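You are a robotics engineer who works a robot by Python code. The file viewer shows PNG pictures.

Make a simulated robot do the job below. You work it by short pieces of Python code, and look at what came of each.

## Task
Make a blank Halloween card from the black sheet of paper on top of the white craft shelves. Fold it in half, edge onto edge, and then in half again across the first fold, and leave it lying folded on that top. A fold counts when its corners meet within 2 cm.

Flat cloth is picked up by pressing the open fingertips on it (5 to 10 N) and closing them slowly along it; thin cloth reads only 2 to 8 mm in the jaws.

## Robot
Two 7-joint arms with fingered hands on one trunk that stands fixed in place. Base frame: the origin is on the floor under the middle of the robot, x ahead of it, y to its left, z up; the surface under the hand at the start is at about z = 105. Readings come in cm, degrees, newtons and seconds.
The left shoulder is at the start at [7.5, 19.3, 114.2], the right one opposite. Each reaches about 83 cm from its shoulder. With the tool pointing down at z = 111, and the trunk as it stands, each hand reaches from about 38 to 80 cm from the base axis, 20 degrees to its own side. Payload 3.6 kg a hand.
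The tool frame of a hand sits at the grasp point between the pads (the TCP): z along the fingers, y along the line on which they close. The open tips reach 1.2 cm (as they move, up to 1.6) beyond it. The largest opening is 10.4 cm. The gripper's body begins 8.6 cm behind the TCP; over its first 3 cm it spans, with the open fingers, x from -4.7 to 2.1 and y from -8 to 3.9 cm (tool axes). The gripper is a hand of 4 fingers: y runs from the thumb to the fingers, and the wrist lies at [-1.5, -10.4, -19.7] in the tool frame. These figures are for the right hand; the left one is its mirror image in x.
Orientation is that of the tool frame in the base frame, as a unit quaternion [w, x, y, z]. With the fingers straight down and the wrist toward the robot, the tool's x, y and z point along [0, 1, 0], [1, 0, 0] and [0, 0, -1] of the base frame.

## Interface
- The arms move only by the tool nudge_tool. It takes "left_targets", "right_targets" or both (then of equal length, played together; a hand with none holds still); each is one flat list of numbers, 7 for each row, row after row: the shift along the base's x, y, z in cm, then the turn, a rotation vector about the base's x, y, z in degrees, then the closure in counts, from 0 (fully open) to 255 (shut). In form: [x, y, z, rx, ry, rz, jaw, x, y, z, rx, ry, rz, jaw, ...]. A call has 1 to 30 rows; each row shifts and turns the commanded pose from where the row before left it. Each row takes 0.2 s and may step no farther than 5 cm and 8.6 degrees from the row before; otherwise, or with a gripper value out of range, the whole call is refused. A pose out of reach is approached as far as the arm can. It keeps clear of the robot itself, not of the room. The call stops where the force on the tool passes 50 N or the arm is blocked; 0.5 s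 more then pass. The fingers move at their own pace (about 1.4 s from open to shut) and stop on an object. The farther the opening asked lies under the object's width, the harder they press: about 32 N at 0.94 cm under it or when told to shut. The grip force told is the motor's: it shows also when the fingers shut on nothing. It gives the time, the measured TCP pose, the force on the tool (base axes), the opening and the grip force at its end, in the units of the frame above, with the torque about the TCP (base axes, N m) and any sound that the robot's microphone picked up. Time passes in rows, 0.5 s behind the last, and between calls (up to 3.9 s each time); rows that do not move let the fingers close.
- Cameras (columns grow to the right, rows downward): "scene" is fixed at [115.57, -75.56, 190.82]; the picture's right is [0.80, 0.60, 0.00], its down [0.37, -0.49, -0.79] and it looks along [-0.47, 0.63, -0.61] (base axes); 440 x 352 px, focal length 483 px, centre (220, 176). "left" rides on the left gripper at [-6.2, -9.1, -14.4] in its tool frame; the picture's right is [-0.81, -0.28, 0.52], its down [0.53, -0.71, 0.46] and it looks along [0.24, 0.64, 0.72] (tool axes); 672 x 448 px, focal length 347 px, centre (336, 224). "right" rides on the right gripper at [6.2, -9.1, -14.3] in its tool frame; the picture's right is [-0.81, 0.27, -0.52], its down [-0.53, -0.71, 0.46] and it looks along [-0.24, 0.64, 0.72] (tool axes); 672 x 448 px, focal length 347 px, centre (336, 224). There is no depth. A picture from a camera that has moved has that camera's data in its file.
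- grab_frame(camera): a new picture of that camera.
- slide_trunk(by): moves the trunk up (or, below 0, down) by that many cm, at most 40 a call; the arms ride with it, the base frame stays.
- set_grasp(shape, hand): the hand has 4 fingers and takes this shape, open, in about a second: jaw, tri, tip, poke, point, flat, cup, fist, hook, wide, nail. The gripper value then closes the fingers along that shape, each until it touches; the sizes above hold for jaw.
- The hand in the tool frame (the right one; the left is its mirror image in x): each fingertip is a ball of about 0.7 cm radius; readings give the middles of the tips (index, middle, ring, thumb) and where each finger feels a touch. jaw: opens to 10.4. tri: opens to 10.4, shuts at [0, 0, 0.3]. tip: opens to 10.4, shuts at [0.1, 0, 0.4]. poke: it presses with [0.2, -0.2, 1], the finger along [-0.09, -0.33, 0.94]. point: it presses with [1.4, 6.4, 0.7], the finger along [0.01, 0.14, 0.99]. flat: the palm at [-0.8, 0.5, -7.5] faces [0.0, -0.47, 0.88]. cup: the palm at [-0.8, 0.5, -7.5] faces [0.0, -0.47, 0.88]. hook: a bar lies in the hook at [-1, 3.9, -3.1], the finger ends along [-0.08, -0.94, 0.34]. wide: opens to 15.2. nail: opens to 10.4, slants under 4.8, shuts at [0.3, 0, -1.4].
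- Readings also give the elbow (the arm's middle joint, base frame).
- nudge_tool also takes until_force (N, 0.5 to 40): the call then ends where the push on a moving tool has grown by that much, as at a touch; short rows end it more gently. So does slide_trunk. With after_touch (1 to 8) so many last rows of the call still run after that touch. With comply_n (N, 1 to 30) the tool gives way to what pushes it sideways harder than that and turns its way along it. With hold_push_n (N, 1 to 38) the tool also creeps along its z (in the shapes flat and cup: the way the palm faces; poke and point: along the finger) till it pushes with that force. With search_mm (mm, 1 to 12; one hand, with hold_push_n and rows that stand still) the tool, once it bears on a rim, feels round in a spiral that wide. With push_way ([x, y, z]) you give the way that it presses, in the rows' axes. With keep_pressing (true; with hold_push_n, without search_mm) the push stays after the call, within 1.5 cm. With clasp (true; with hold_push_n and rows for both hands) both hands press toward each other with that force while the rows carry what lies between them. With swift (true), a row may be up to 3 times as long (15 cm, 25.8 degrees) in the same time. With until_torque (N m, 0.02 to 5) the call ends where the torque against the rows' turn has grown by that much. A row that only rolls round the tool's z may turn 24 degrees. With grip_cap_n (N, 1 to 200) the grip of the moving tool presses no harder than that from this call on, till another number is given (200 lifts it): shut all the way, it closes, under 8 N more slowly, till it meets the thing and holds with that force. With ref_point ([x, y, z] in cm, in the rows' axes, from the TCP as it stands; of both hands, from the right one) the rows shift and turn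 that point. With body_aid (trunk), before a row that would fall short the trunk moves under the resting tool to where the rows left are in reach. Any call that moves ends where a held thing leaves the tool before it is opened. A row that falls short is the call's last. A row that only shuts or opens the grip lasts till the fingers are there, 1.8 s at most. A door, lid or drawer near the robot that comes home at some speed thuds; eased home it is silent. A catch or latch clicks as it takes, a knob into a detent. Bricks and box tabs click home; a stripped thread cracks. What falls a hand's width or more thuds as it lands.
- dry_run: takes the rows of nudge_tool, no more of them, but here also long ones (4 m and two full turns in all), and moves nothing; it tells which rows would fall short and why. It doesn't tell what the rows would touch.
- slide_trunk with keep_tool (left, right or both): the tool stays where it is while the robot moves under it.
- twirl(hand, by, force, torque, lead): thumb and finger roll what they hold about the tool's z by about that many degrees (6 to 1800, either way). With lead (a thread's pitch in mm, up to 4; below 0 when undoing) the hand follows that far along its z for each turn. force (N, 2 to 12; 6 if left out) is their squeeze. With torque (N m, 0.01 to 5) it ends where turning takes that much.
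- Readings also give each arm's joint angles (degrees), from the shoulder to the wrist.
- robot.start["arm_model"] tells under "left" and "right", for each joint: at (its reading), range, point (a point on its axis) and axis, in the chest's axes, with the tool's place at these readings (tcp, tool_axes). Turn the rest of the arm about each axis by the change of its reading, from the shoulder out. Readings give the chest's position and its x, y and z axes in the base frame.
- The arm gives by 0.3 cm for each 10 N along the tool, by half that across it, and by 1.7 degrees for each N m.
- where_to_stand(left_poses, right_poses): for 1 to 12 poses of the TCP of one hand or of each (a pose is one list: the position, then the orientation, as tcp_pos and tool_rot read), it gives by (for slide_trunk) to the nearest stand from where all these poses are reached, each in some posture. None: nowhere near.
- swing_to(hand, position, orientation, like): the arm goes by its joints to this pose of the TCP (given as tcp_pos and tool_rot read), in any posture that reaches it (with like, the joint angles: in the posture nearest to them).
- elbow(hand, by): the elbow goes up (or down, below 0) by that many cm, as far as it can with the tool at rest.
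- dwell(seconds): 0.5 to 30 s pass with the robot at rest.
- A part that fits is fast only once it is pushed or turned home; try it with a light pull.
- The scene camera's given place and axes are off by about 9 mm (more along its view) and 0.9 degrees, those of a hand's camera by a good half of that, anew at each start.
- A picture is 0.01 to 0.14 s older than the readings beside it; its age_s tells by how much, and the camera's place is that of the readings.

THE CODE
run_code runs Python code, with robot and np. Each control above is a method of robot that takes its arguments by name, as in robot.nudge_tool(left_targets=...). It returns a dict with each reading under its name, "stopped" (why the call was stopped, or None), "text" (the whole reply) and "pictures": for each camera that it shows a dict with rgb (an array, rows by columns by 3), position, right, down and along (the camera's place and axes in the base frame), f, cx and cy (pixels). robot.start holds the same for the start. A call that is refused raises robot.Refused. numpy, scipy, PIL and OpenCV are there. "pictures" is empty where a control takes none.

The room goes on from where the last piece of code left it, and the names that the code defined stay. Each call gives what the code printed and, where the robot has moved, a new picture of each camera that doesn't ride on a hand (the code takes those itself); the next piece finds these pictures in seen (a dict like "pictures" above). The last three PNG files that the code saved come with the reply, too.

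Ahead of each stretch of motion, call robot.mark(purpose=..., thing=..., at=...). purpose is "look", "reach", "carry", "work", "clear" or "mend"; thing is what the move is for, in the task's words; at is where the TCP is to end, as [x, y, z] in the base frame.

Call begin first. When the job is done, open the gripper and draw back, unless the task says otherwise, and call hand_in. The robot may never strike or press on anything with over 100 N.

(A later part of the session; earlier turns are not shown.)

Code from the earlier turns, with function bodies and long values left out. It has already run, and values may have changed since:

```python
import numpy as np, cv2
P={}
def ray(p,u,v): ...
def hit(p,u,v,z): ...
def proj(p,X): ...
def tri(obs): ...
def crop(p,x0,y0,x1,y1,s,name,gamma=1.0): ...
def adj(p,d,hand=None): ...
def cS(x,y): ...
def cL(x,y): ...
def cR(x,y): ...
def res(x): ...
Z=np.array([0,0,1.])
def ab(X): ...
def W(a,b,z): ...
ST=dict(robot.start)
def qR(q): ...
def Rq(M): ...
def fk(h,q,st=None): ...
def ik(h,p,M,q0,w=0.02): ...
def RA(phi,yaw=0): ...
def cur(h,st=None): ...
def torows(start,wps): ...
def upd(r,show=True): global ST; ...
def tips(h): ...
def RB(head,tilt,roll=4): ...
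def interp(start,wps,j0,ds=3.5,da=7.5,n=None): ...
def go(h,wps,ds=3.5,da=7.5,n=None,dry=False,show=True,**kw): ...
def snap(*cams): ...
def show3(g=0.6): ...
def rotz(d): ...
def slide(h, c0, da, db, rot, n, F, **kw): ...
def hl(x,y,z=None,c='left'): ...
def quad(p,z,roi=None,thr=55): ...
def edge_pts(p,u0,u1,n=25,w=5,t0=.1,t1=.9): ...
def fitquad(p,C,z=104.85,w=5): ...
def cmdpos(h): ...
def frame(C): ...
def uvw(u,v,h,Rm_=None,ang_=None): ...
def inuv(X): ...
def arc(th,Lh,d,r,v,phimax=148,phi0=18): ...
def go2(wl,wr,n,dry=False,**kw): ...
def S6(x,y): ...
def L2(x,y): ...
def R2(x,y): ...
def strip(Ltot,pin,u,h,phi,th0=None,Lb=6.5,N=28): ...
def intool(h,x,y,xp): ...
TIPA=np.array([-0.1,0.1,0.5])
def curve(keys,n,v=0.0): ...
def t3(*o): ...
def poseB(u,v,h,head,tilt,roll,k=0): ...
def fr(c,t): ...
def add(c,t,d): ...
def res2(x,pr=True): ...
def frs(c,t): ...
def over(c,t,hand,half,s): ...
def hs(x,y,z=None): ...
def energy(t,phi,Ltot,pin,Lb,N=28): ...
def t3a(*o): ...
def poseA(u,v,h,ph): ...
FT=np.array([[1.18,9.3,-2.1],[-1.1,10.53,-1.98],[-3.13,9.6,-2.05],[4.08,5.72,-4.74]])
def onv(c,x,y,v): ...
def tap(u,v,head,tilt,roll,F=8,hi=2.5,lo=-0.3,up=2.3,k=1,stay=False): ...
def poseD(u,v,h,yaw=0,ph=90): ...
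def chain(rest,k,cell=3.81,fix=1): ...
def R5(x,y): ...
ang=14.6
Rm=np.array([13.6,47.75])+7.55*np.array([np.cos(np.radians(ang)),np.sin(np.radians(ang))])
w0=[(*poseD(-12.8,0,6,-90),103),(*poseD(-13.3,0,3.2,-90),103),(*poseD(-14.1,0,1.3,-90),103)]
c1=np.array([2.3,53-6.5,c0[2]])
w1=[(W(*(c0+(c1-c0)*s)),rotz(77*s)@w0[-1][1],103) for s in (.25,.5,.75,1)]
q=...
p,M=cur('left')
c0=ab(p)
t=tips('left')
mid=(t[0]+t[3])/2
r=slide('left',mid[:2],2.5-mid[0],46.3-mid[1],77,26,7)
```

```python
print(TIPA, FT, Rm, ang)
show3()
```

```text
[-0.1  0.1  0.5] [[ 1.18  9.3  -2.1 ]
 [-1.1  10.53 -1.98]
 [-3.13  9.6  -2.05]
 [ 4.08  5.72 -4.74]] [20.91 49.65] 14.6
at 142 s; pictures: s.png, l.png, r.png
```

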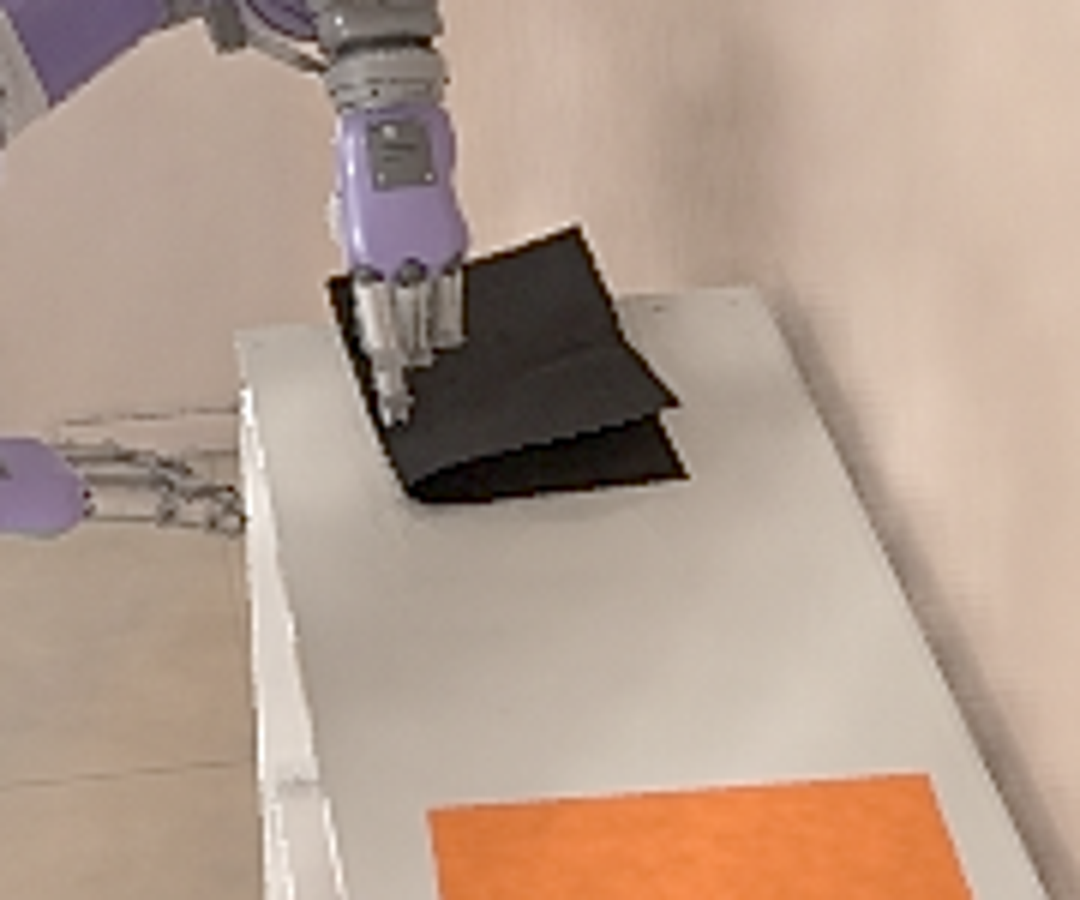

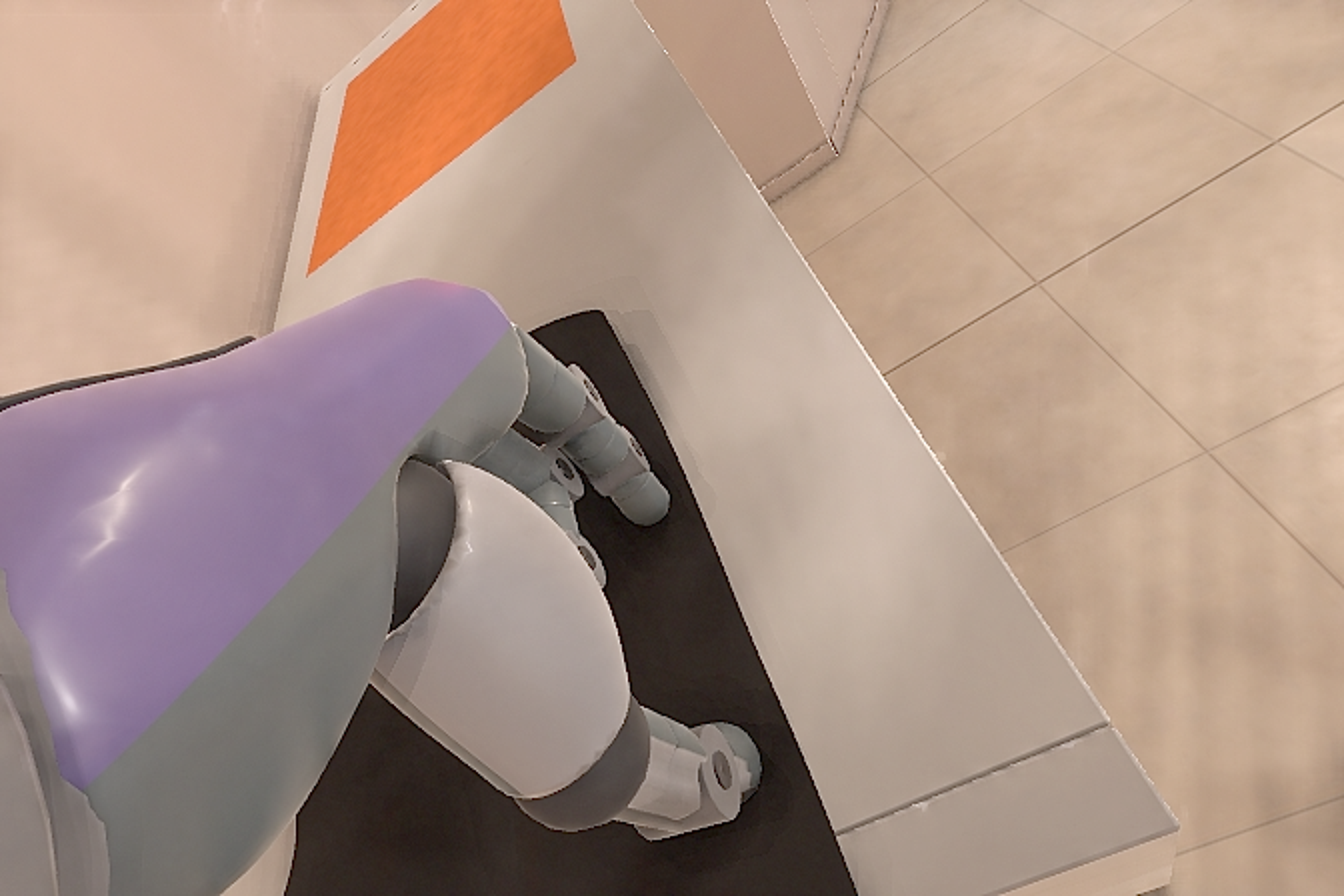

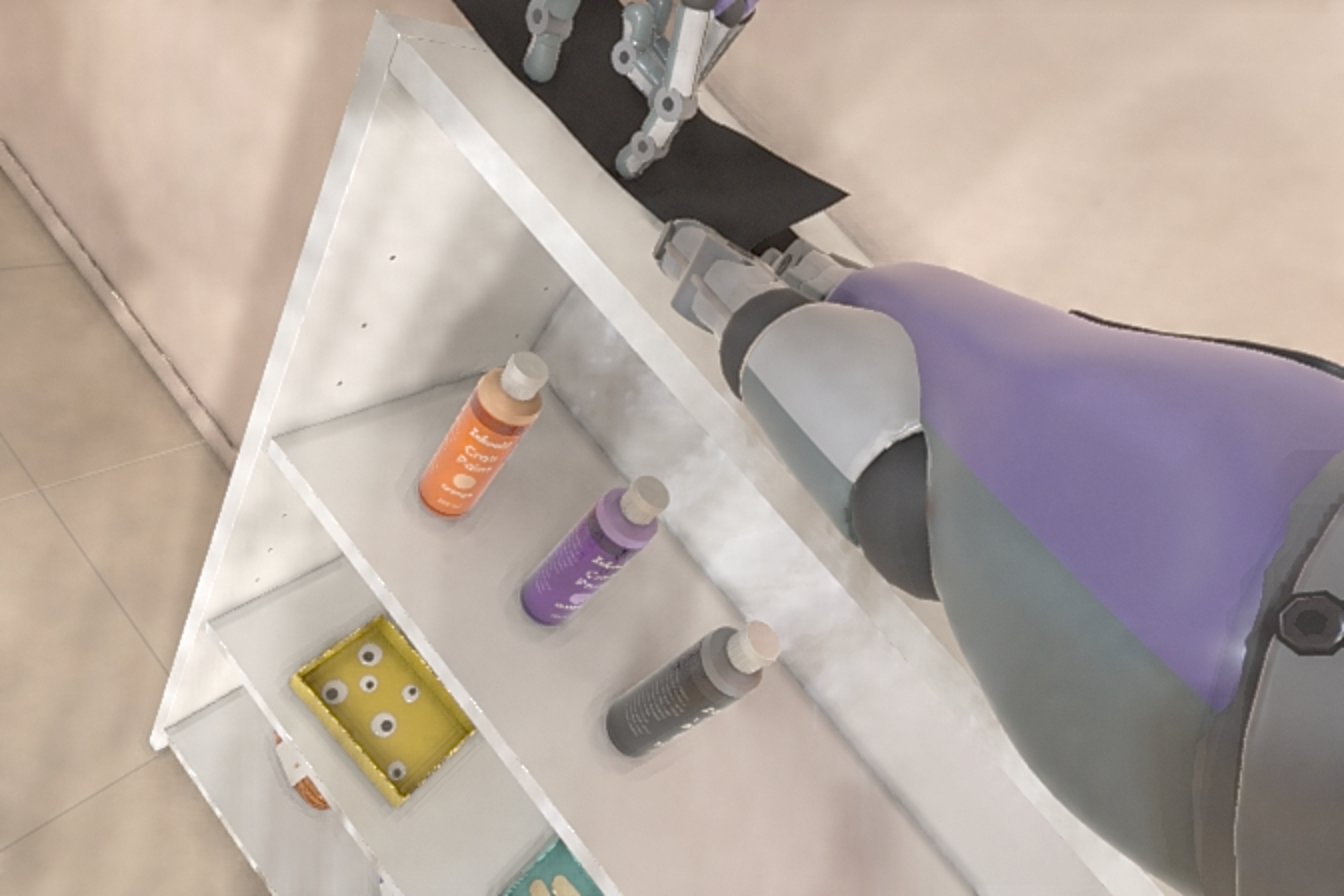

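```python
print('crease right', hs(410,492), hs(418,500), hl(603,310), t3a(S6(412,494),L2(603,311)))
print('crease left', hs(328,280), 'edge pts', hl(700,520), hl(835,835), hl(857,893))
print('bottom far right', hs(688,478), 'top far right', t3a(S6(680,405),R2(850,195)))
print(tips('left'), ST['left_contact_force'])
```

```text
crease right [ 12.56  46.1  104.95] [ 13.34  46.4  104.95] [ 16.15  46.42 104.8 ] (array([ 14.34,  45.92, 106.06]), [array([-0.1,  0. ]), array([-0.2,  0.2])])
crease left [ -9.4   44.59 104.95] edge pts [  5.19  45.45 104.8 ] [ -3.3  44.9 104.8] [ -4.35  44.88 104.8 ]
bottom far right [ 13.6   60.6  104.95] top far right (array([ 13.15,  60.06, 109.27]), [array([-0. , -0.1]), array([-0. ,  0.2])])
[[  6.31  46.35 105.87]
 [  2.09  46.98 111.02]
 [  1.92  48.69 111.94]
 [ -1.15  46.21 105.89]] [1.4, -0.4, 7.3]
at 142 s; pictures: none, as the robot has not moved
```

```python
Rm=np.array([13.6,53.3]);ang=2.7
p,M=cur('left')
print(inuv(p))
pD,MD=poseD(-7.65,-6.65,4.2)
robot.mark(purpose='work',thing='black sheet of paper',at=[float(v) for v in pD-3.5*Z])
go('left',[(p+2.6*Z,M,103),(pD,MD,103)],n=[2,2])
print(tips('left'))
show3()
```

```text
[-11.29  -6.6    1.22]
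t 143.1 stopped: None
left abz [  6.04  46.49 109.49] F [-0.57 -0.85  0.5 ] gap 6.09 grip 0.0 q [123.1, 92.3, -62.4, 126.4, 112.1, -77.9, -3.3]
right abz [ 24.08  26.64 107.4 ] F [ 0.78 -0.35  0.2 ] gap 9.6 grip 0.1 q [130.4, 46.8, -78.4, 134.8, -87.4, 54.0, -157.3]
[[  9.85  46.71 109.09]
 [  5.53  47.3  114.29]
 [  5.31  48.92 114.94]
 [  2.21  46.36 109.19]]
at 143 s; pictures: scene, s.png, l.png, r.png
```

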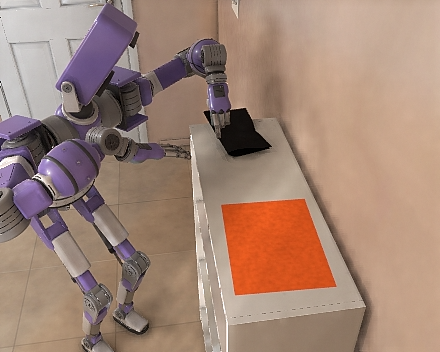

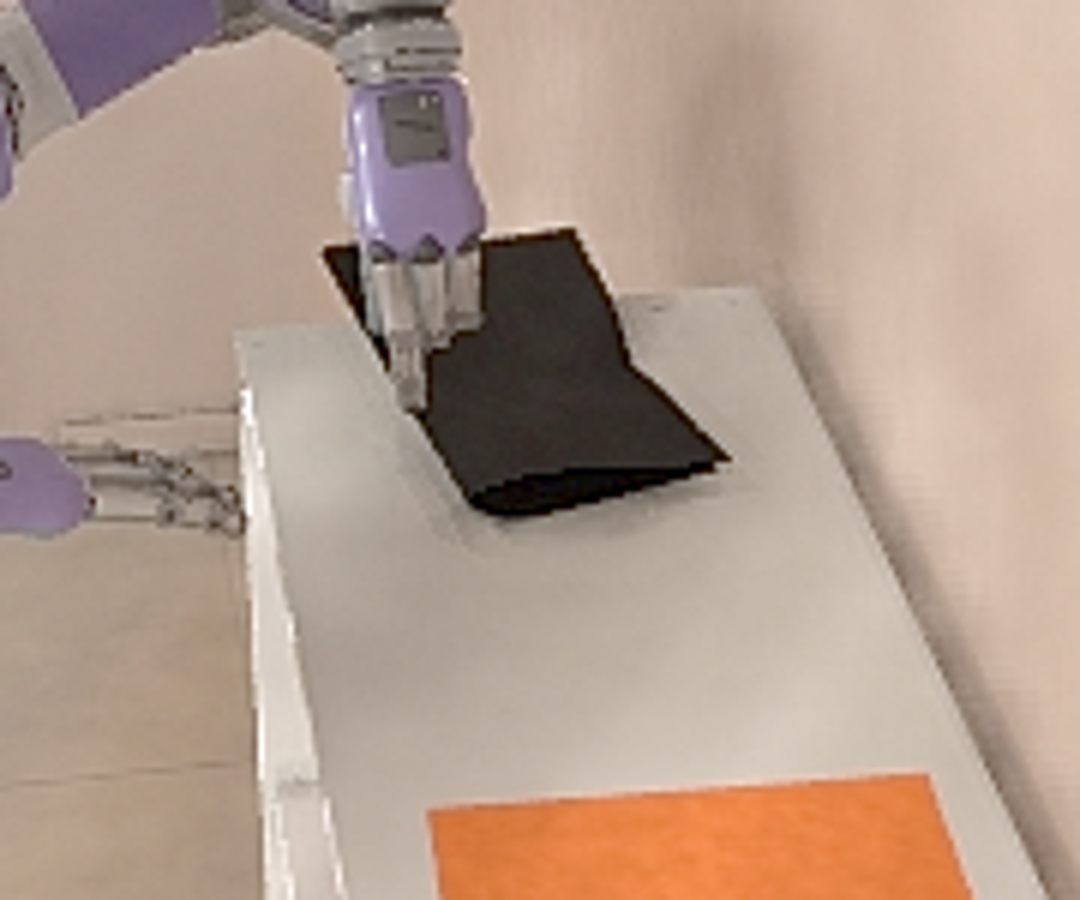

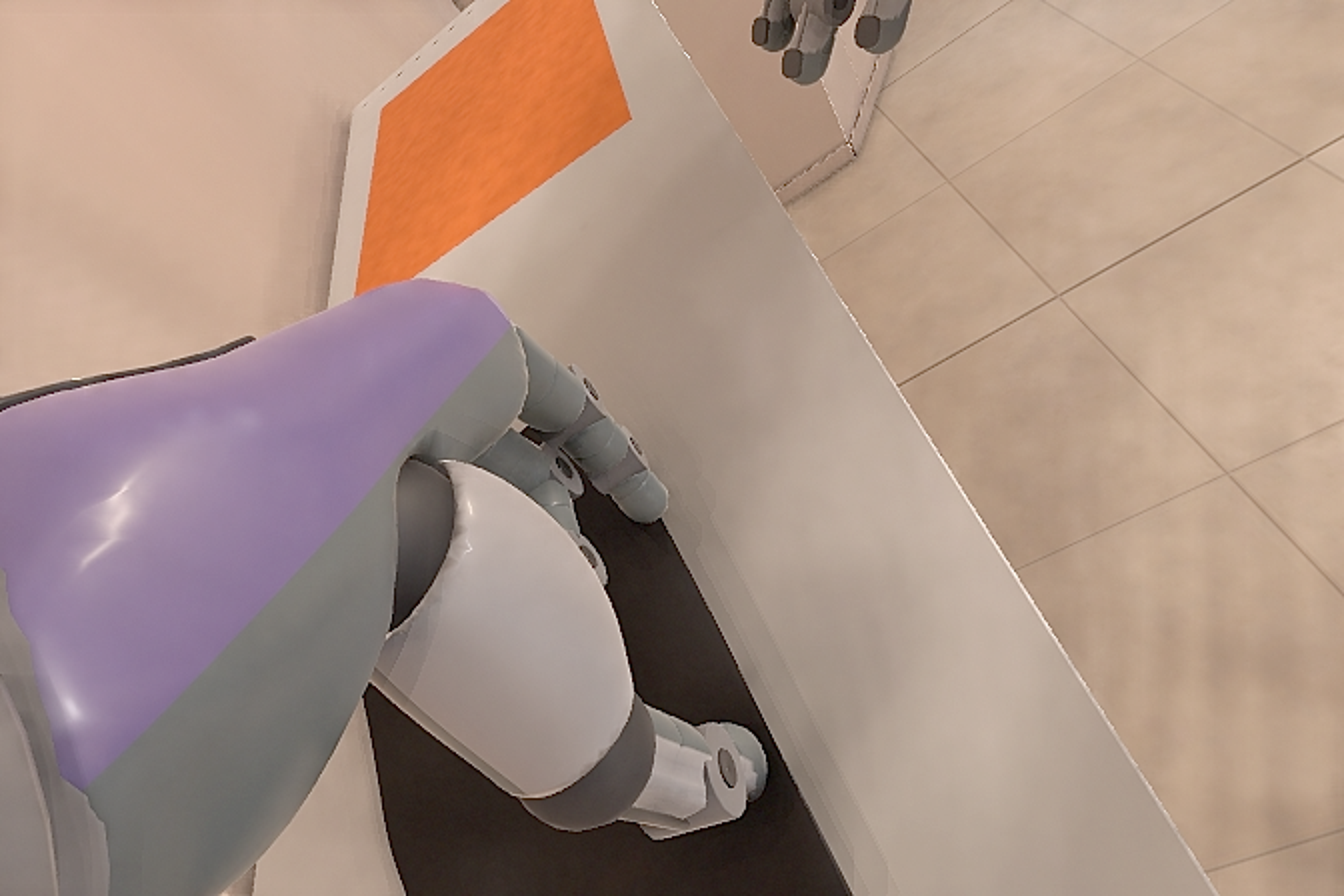

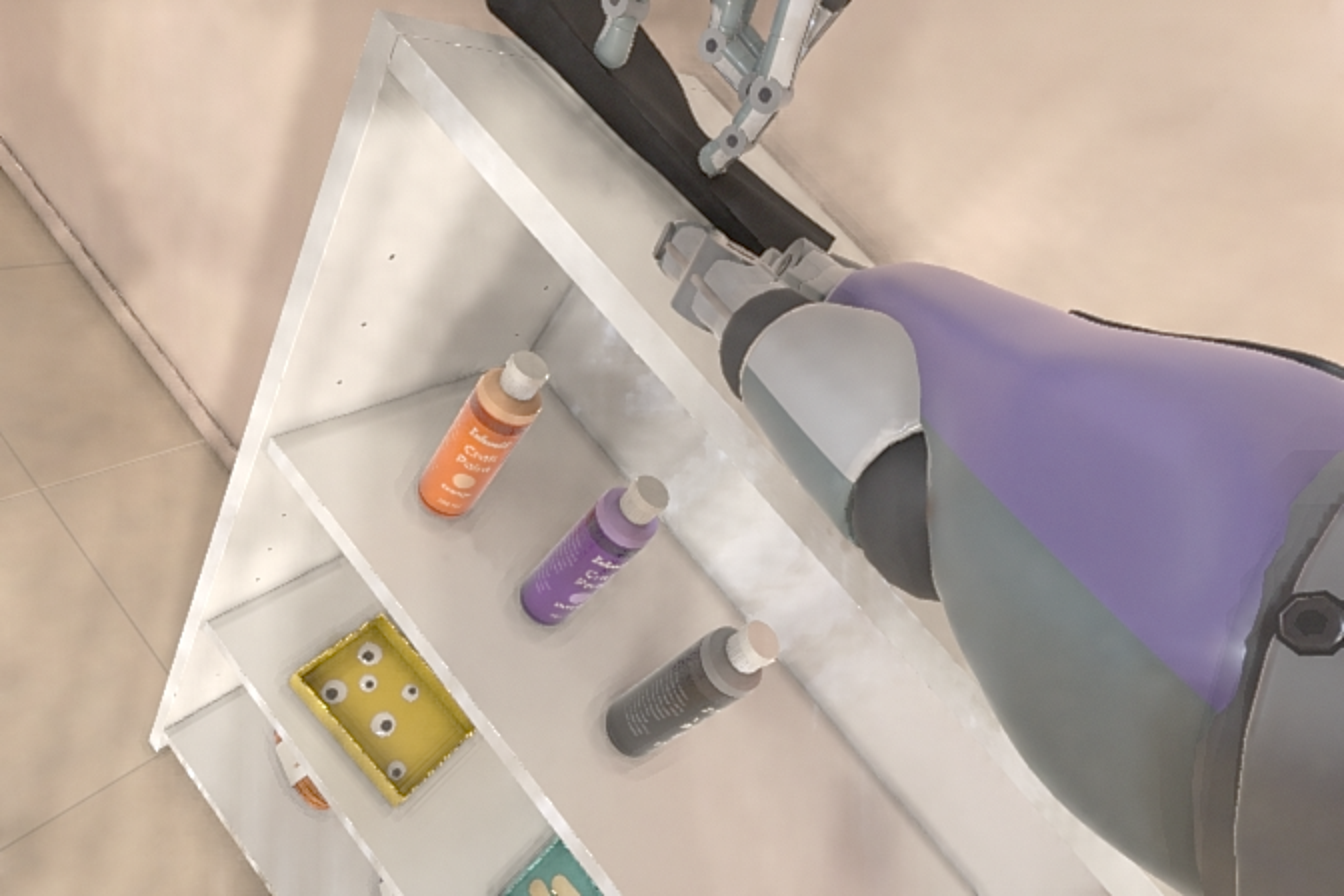

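```python
print('far right top', t3a(S6(730,460),R2(833,238)))
print('crease left', t3a(S6(322,247),R2(488,5)), hs(322,247,107.5), hs(322,247,106.5))
for z in [105.5,106,106.5,107,107.5]:
    print(z,'crease right',hs(468,500,z),'L', hl(665,520,z), hl(770,735,z), hl(850,895,z),'S',hs(420,415,z),hs(388,370,z))
print(hs(500,517), hs(715,468))
crop(P['right'],220,0,460,150,6,'r.png',0.4)
```

```text
far right top (array([ 13.65,  62.78, 105.88]), [array([-0., -0.]), array([0., 0.])])
crease left (array([ -4.65,  44.  , 108.21]), [array([0.7, 4.4]), array([ -0.6, -17.5])]) [ -8.81  44.24 107.5 ] [-10.54  44.43 106.5 ]
105.5 crease right [ 14.53  48.82 105.5 ] L [ 11.37  48.03 105.5 ] [  3.45  46.76 105.5 ] [ -0.51  46.09 105.5 ] S [  6.29  47.58 105.5 ] [  1.58  46.53 105.5 ]
106 crease right [ 15.24  48.7  106.  ] L [ 11.01  47.81 106.  ] [  3.3   46.58 106.  ] [ -0.55  45.93 106.  ] S [  7.05  47.47 106.  ] [  2.37  46.42 106.  ]
106.5 crease right [ 15.94  48.58 106.5 ] L [ 10.65  47.6  106.5 ] [  3.16  46.4  106.5 ] [ -0.58  45.77 106.5 ] S [  7.8   47.36 106.5 ] [  3.15  46.31 106.5 ]
107 crease right [ 16.65  48.46 107.  ] L [ 10.3   47.38 107.  ] [  3.01  46.22 107.  ] [ -0.62  45.6  107.  ] S [  8.56  47.24 107.  ] [  3.93  46.21 107.  ]
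107.5 crease right [ 17.35  48.34 107.5 ] L [  9.94  47.17 107.5 ] [  2.87  46.04 107.5 ] [ -0.66  45.44 107.5 ] S [  9.31  47.13 107.5 ] [  4.71  46.1  107.5 ]
[ 15.51  50.32 104.95] [ 12.92  62.21 104.95]
at 143 s; pictures: r.png
```

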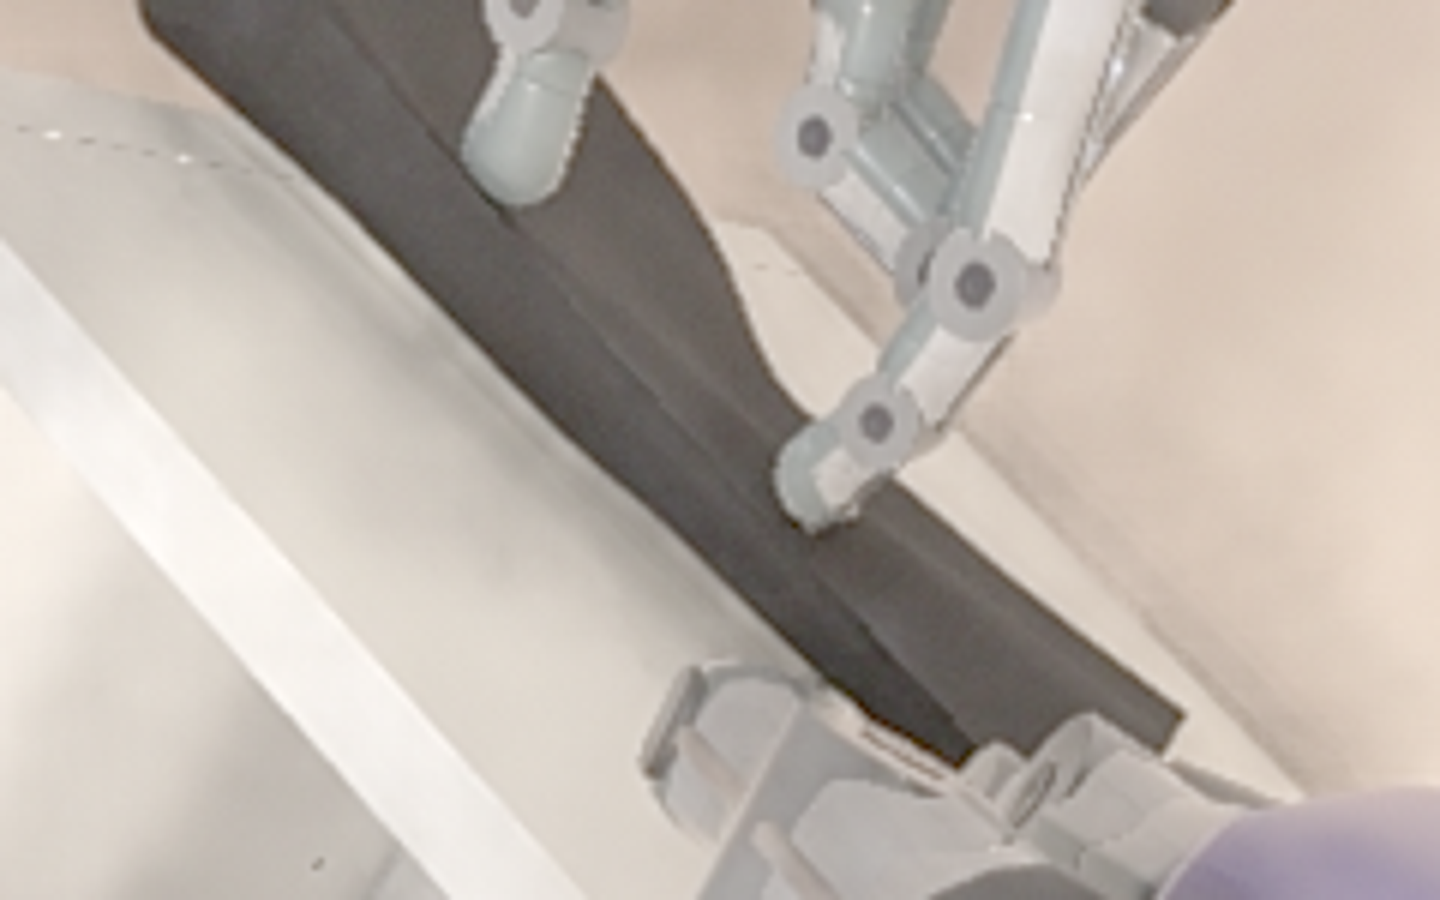

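```python
def ray(c,x,y):
    d=np.array(c['along'])+np.array(c['right'])*(x-c['cx'])/c['f']+np.array(c['down'])*(y-c['cy'])/c['f'];return np.array(c['position']),d/np.linalg.norm(d)
def plane(c,p1,p2):
    o,d1=ray(c,*p1);_,d2=ray(c,*p2);n=np.cross(d1,d2);return o,n/np.linalg.norm(n)
def onplane(c,x,y,pl):
    o,d=ray(c,x,y);return o+d*((pl[0]-o)@pl[1])/(d@pl[1])
pl=plane(P['left'],(665/2,520/2),(850/2,895/2))
for x,y in [(330,15),(430,125),(560,275),(680,410),(780,525),(870,630),(965,740)]:
    print((x,y),ab(onplane(P['right'],220+x/6,y/6,pl)))
print('lower edge')
for x,y in [(145,25),(340,200),(500,370),(650,510),(820,685),(960,765)]:
    print((x,y),ab(hit(P['right'],220+x/6,y/6,105.0)))
print(ab(P['right']['position']))
crop(P['scene'],200,100,290,170,14,'s.png',0.35)
```

```text
(330, 15) [ -1.15  44.89 109.  ]
(430, 125) [  1.17  45.33 108.8 ]
(560, 275) [  4.25  45.94 108.44]
(680, 410) [  7.13  46.5  108.15]
(780, 525) [  9.57  46.99 107.87]
(870, 630) [ 11.81  47.44 107.6 ]
(965, 740) [ 14.2   47.92 107.32]
lower edge
(145, 25) [ -7.63  48.33 105.  ]
(340, 200) [ -2.84  49.49 105.  ]
(500, 370) [  1.96  49.58 105.  ]
(650, 510) [  5.81  50.29 105.  ]
(820, 685) [ 10.59  50.55 105.  ]
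(960, 765) [ 13.05  52.98 105.  ]
[ 23.57  14.03 120.02]
at 143 s; pictures: s.png
```

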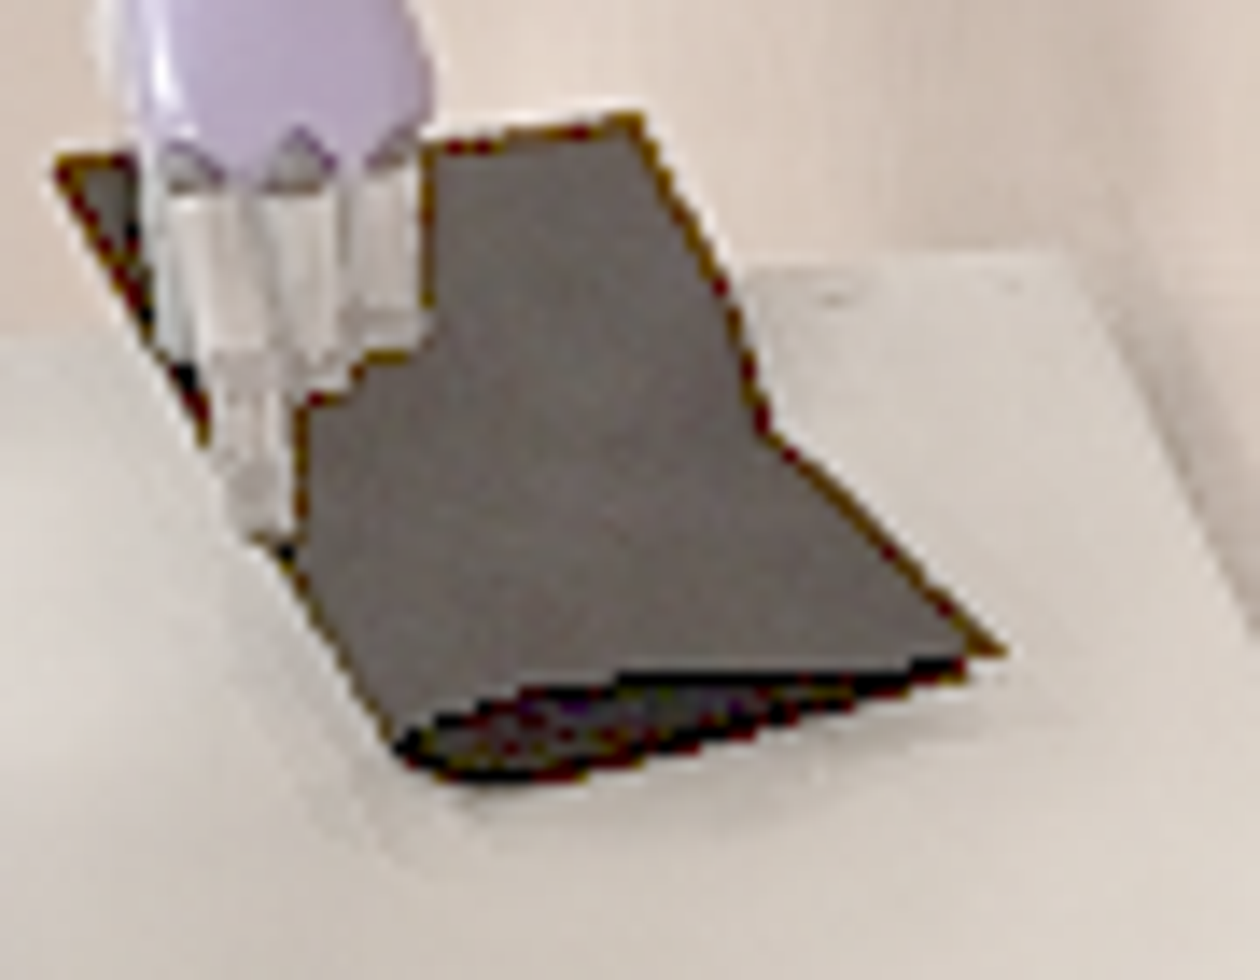

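```python
print(ST['text'])
for z in [106,107,108,109,109.6]:
    print(z, hs(322,247,z), hs(577,229,z), hs(630,365,z))
crop(P['right'],220,0,400,120,8,'r.png',0.35)
crop(P['left'],150,200,450,448,4,'l.png',0.3)
```

```text
time: 143.1
left_tcp_pos: [37.14, 28.6, 109.49]
left_tool_rot: [-0.001, 0.914, 0.406, -0.003]
left_contact_force: [-1.0, -0.2, 0.5]
left_ft_torque: [-0.03, 0.02, -0.02]
left_finger_gap: 6.09
left_grip_force: 0.0
left_shape: tip
left_fingertips: [[0.03, 3.82, 0.38], [0.82, -0.49, -4.8], [2.44, -0.63, -5.46], [0.07, -3.83, 0.32]]
left_joint angles: [123.1, 92.3, -62.4, 126.4, 112.1, -77.9, -3.3]
left_elbow: [8.46, 50.17, 116.12]
right_tcp_pos: [35.87, 1.81, 107.4]
right_tool_rot: [0.013, 0.159, 0.983, 0.086]
right_contact_force: [0.3, -0.8, 0.2]
right_ft_torque: [0.02, 0.04, 0.01]
right_finger_gap: 9.6
right_grip_force: 0.1
right_shape: flat
right_fingertips: [[1.22, 9.68, -2.53], [-1.17, 10.56, -2.03], [-3.32, 9.68, -2.38], [4.08, 5.72, -4.74]]
right_joint angles: [130.4, 46.8, -78.4, 134.8, -87.4, 54.0, -157.3]
right_elbow: [30.22, -39.83, 119.79]
left joints allow a turn about the tool's z of: [140.0, -100.0]
trunk travel left (down, up): [-38.3, 15.4]
chest position: [5.64, -0.08, 115.9]
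chest axes: [[0.8698, 0.0, -0.4934], [0.0, 1.0, 0.0], [0.4934, 0.0, 0.8698]]
stops so far: 1, the hardest at 93 N
106 [-11.4   44.52 106.  ] [-11.08  59.53 106.  ] [  3.97  59.51 106.  ]
107 [ -9.67  44.33 107.  ] [ -9.35  59.17 107.  ] [  5.52  59.15 107.  ]
108 [ -7.95  44.14 108.  ] [ -7.63  58.8  108.  ] [  7.06  58.78 108.  ]
109 [ -6.22  43.95 109.  ] [ -5.91  58.43 109.  ] [  8.61  58.42 109.  ]
109.6 [ -5.18  43.84 109.6 ] [ -4.88  58.21 109.6 ] [  9.53  58.2  109.6 ]
at 143 s; pictures: r.png, l.png
```

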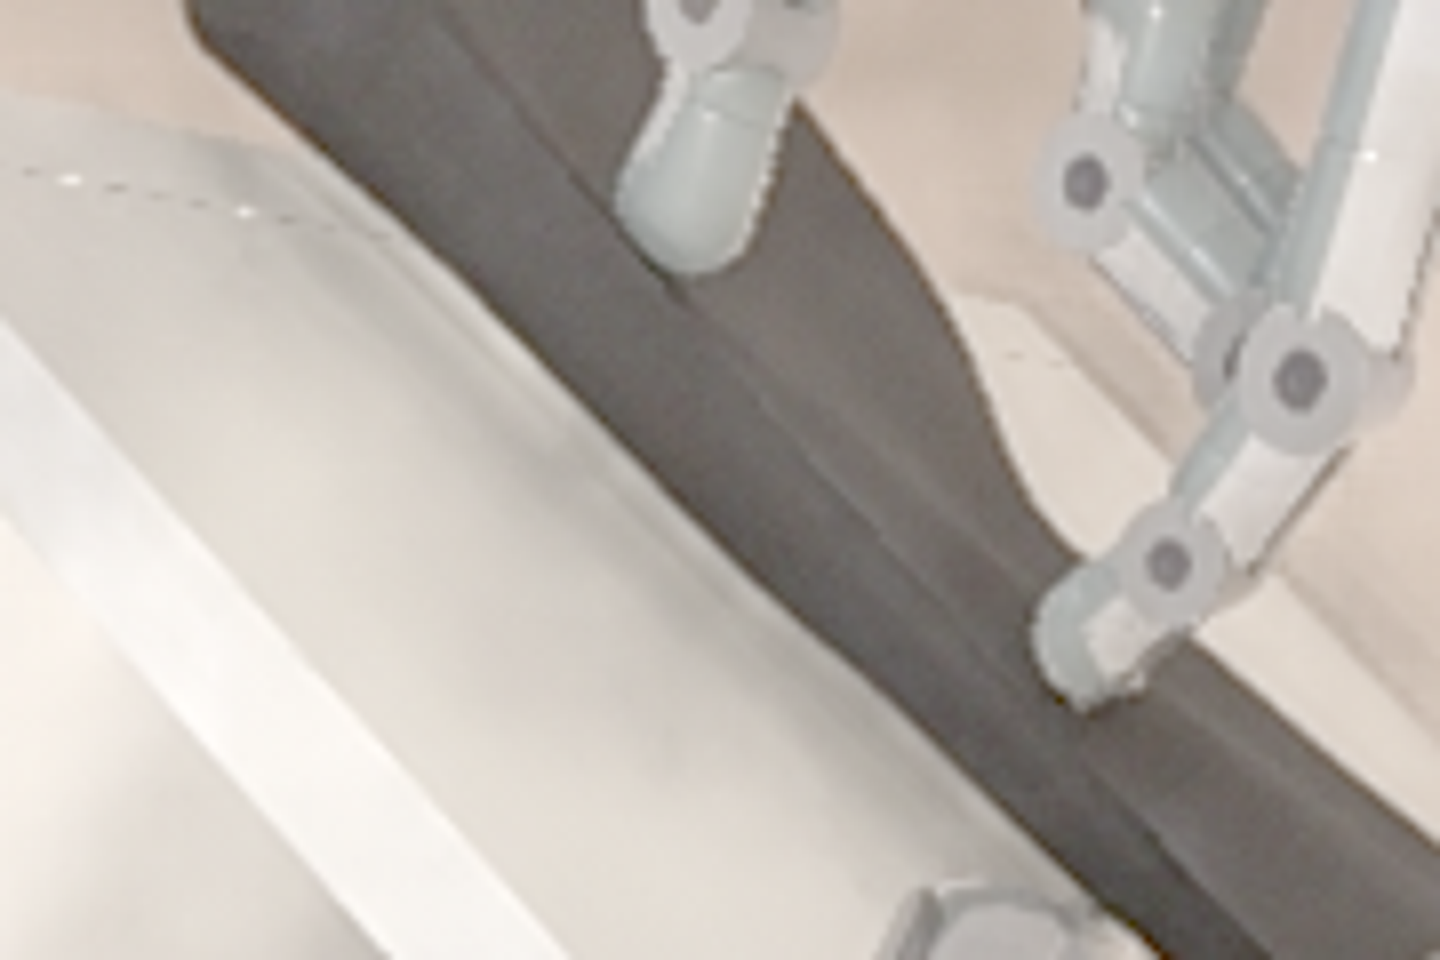

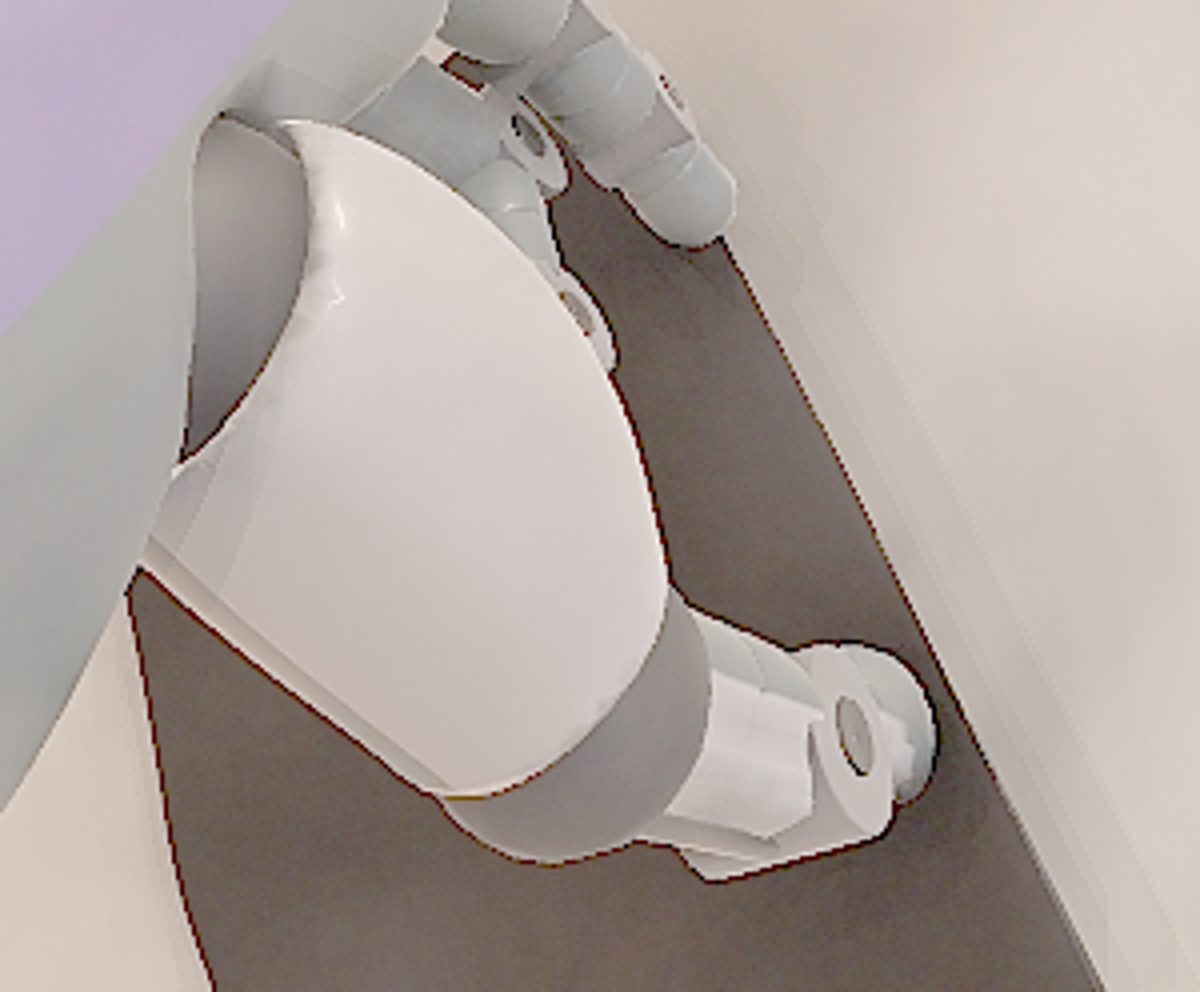

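```python
p,M=cur('left')
go('left',[(p+2.2*Z,M,103)],n=[2])
show3(0.45)
```

```text
t 144.0 stopped: None
left abz [  6.11  46.36 111.68] F [-0.07 -0.21 -0.4 ] gap 6.09 grip 0.0 q [125.5, 89.2, -58.2, 123.8, 113.9, -83.2, -1.1]
right abz [ 24.07  26.64 107.41] F [ 0.21 -0.35  0.  ] gap 9.6 grip 0.1 q [131.9, 46.6, -77.6, 134.4, -85.9, 54.6, -157.3]
at 144 s; pictures: scene, s.png, l.png, r.png
```

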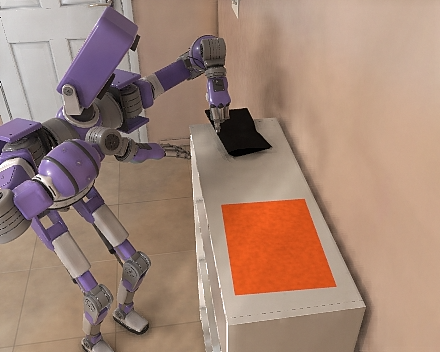

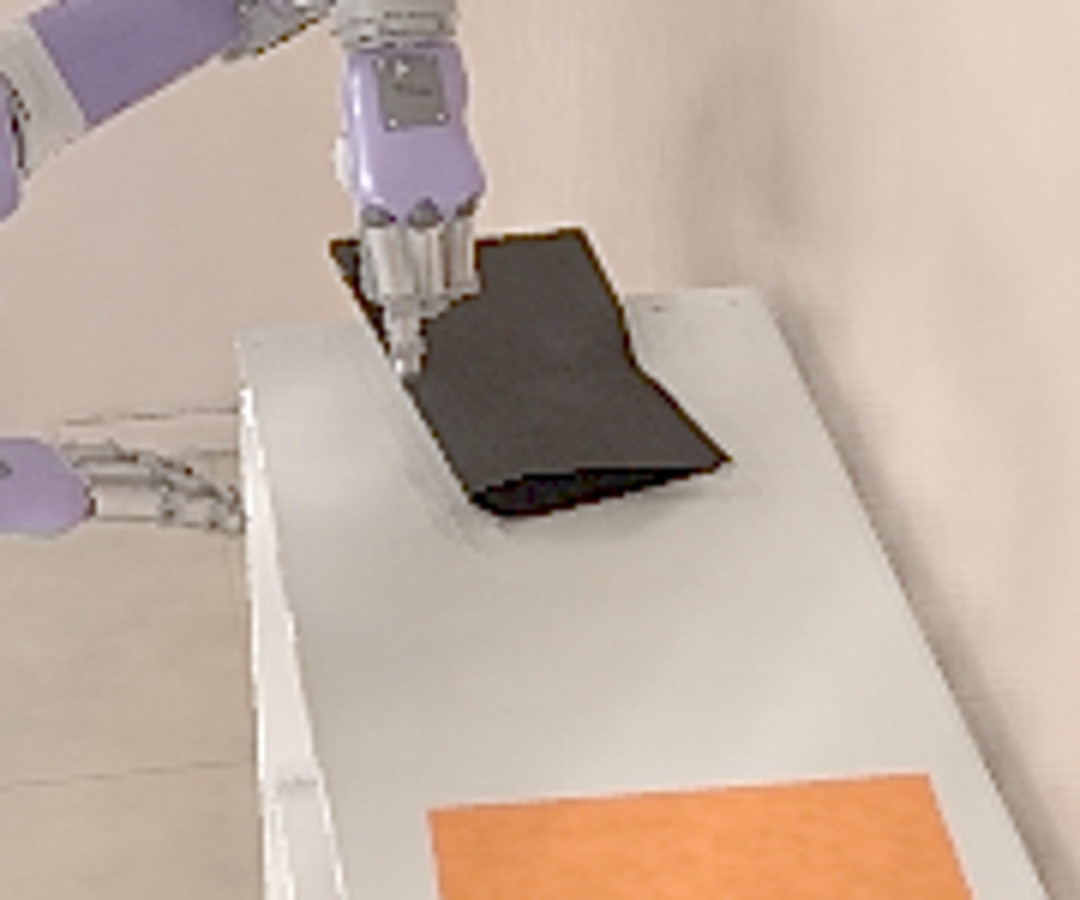

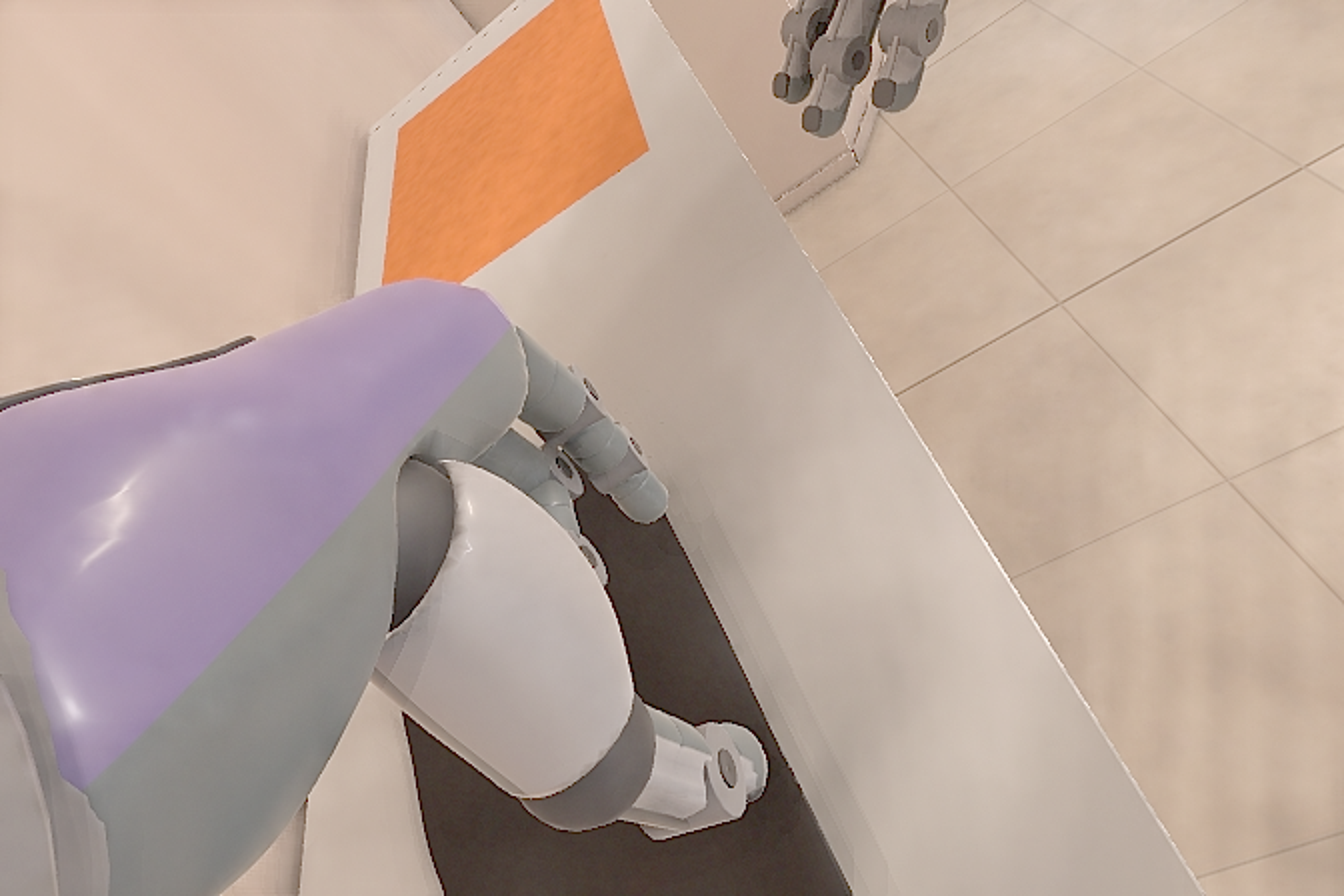

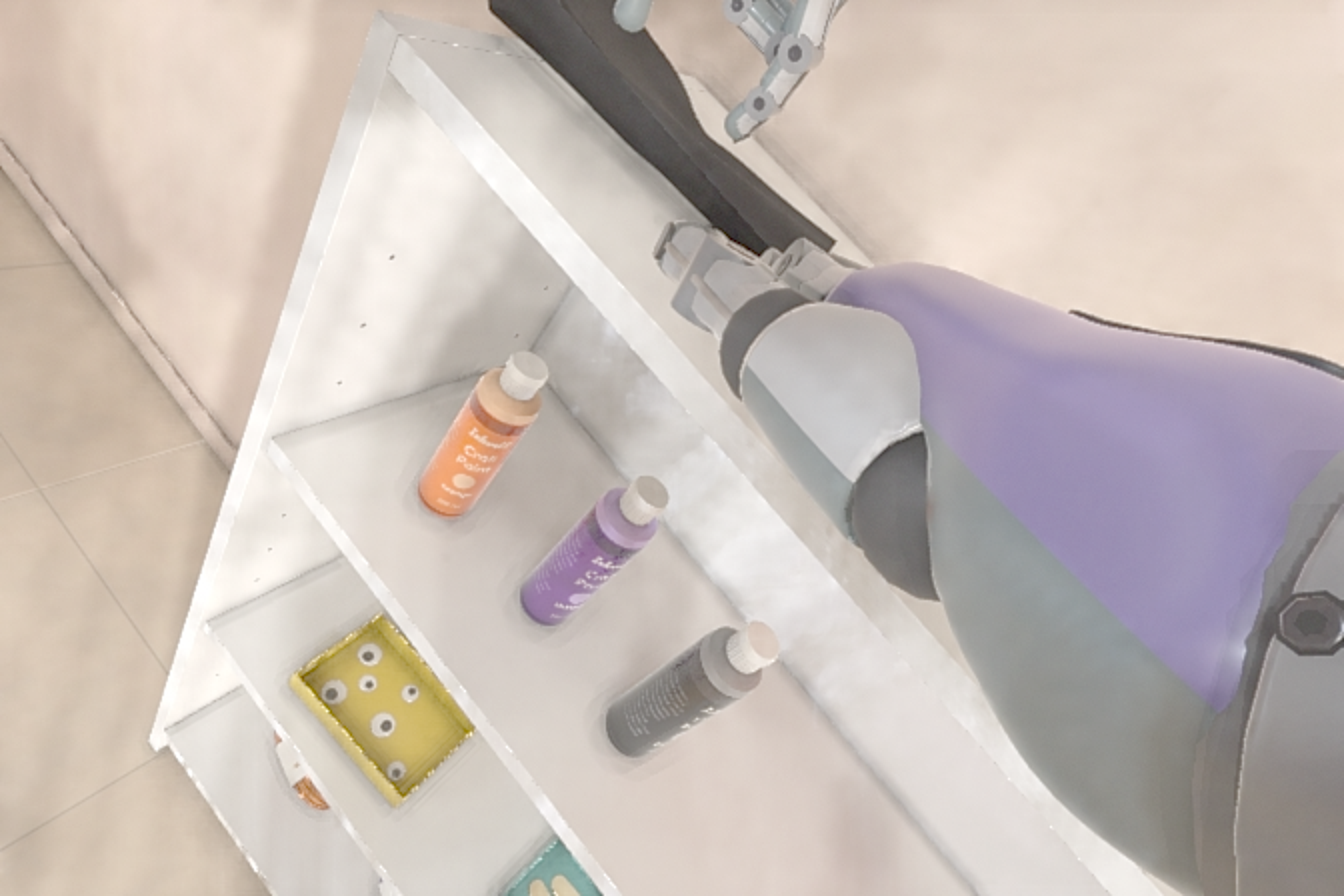

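```python
pl=plane(P['left'],(667/2,517/2),(853/2,895/2))
C=np.array([ab(onplane(P['right'],x/2,y/2,pl)) for x,y in [(562,10),(628,88),(700,175),(762,245)]]);print(C)
k=np.polyfit(C[:,0],C[:,1],1);ang=float(np.degrees(np.arctan(k[0])));print(ang)
ce=np.array([16.9,np.polyval(k,16.9)]);Rm=ce+7.62*np.array([-np.sin(np.radians(ang)),np.cos(np.radians(ang))]);print(Rm)
S_before=P['scene']
pD,MD=poseD(-5.7,-6.9,5.0);pE,_=poseD(-5.7,-6.9,0.3)
robot.mark(purpose='work',thing='black sheet of paper',at=[float(v) for v in pE])
go('left',[(pD,MD,103)],n=[2],show=False)
r=go('left',[(pD-3.0*Z,MD,103),(pE,MD,103)],n=[3,5],until_force=5)
print(tips('left'))
show3(0.45)
```

```text
[[ -0.83  45.42 109.09]
 [  3.95  46.36 108.48]
 [  9.36  47.44 107.71]
 [ 14.03  48.32 107.25]]
11.060852865587247
[15.44 56.37]
t 147.7 stopped: stopped in row 8 (left hand): the force on the tool changed by as much as was asked; the commanded pose now lies on the row's line, as far along as the tool got
left abz [ 11.46  48.56 106.19] F [-0.07  0.35  0.1 ] gap 6.14 grip 0.2 q [117.0, 84.0, -61.9, 125.5, 98.6, -73.6, 9.9]
right abz [ 24.08  26.62 107.4 ] F [-0.21 -0.35 -0.3 ] gap 9.6 grip 0.0 q [131.8, 46.6, -77.6, 134.4, -85.9, 54.6, -157.3]
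[[ 15.2   49.32 105.83]
 [ 10.8   49.27 110.99]
 [ 10.35  50.84 111.65]
 [  7.65  47.84 105.88]]
at 148 s; pictures: scene, s.png, l.png, r.png
```

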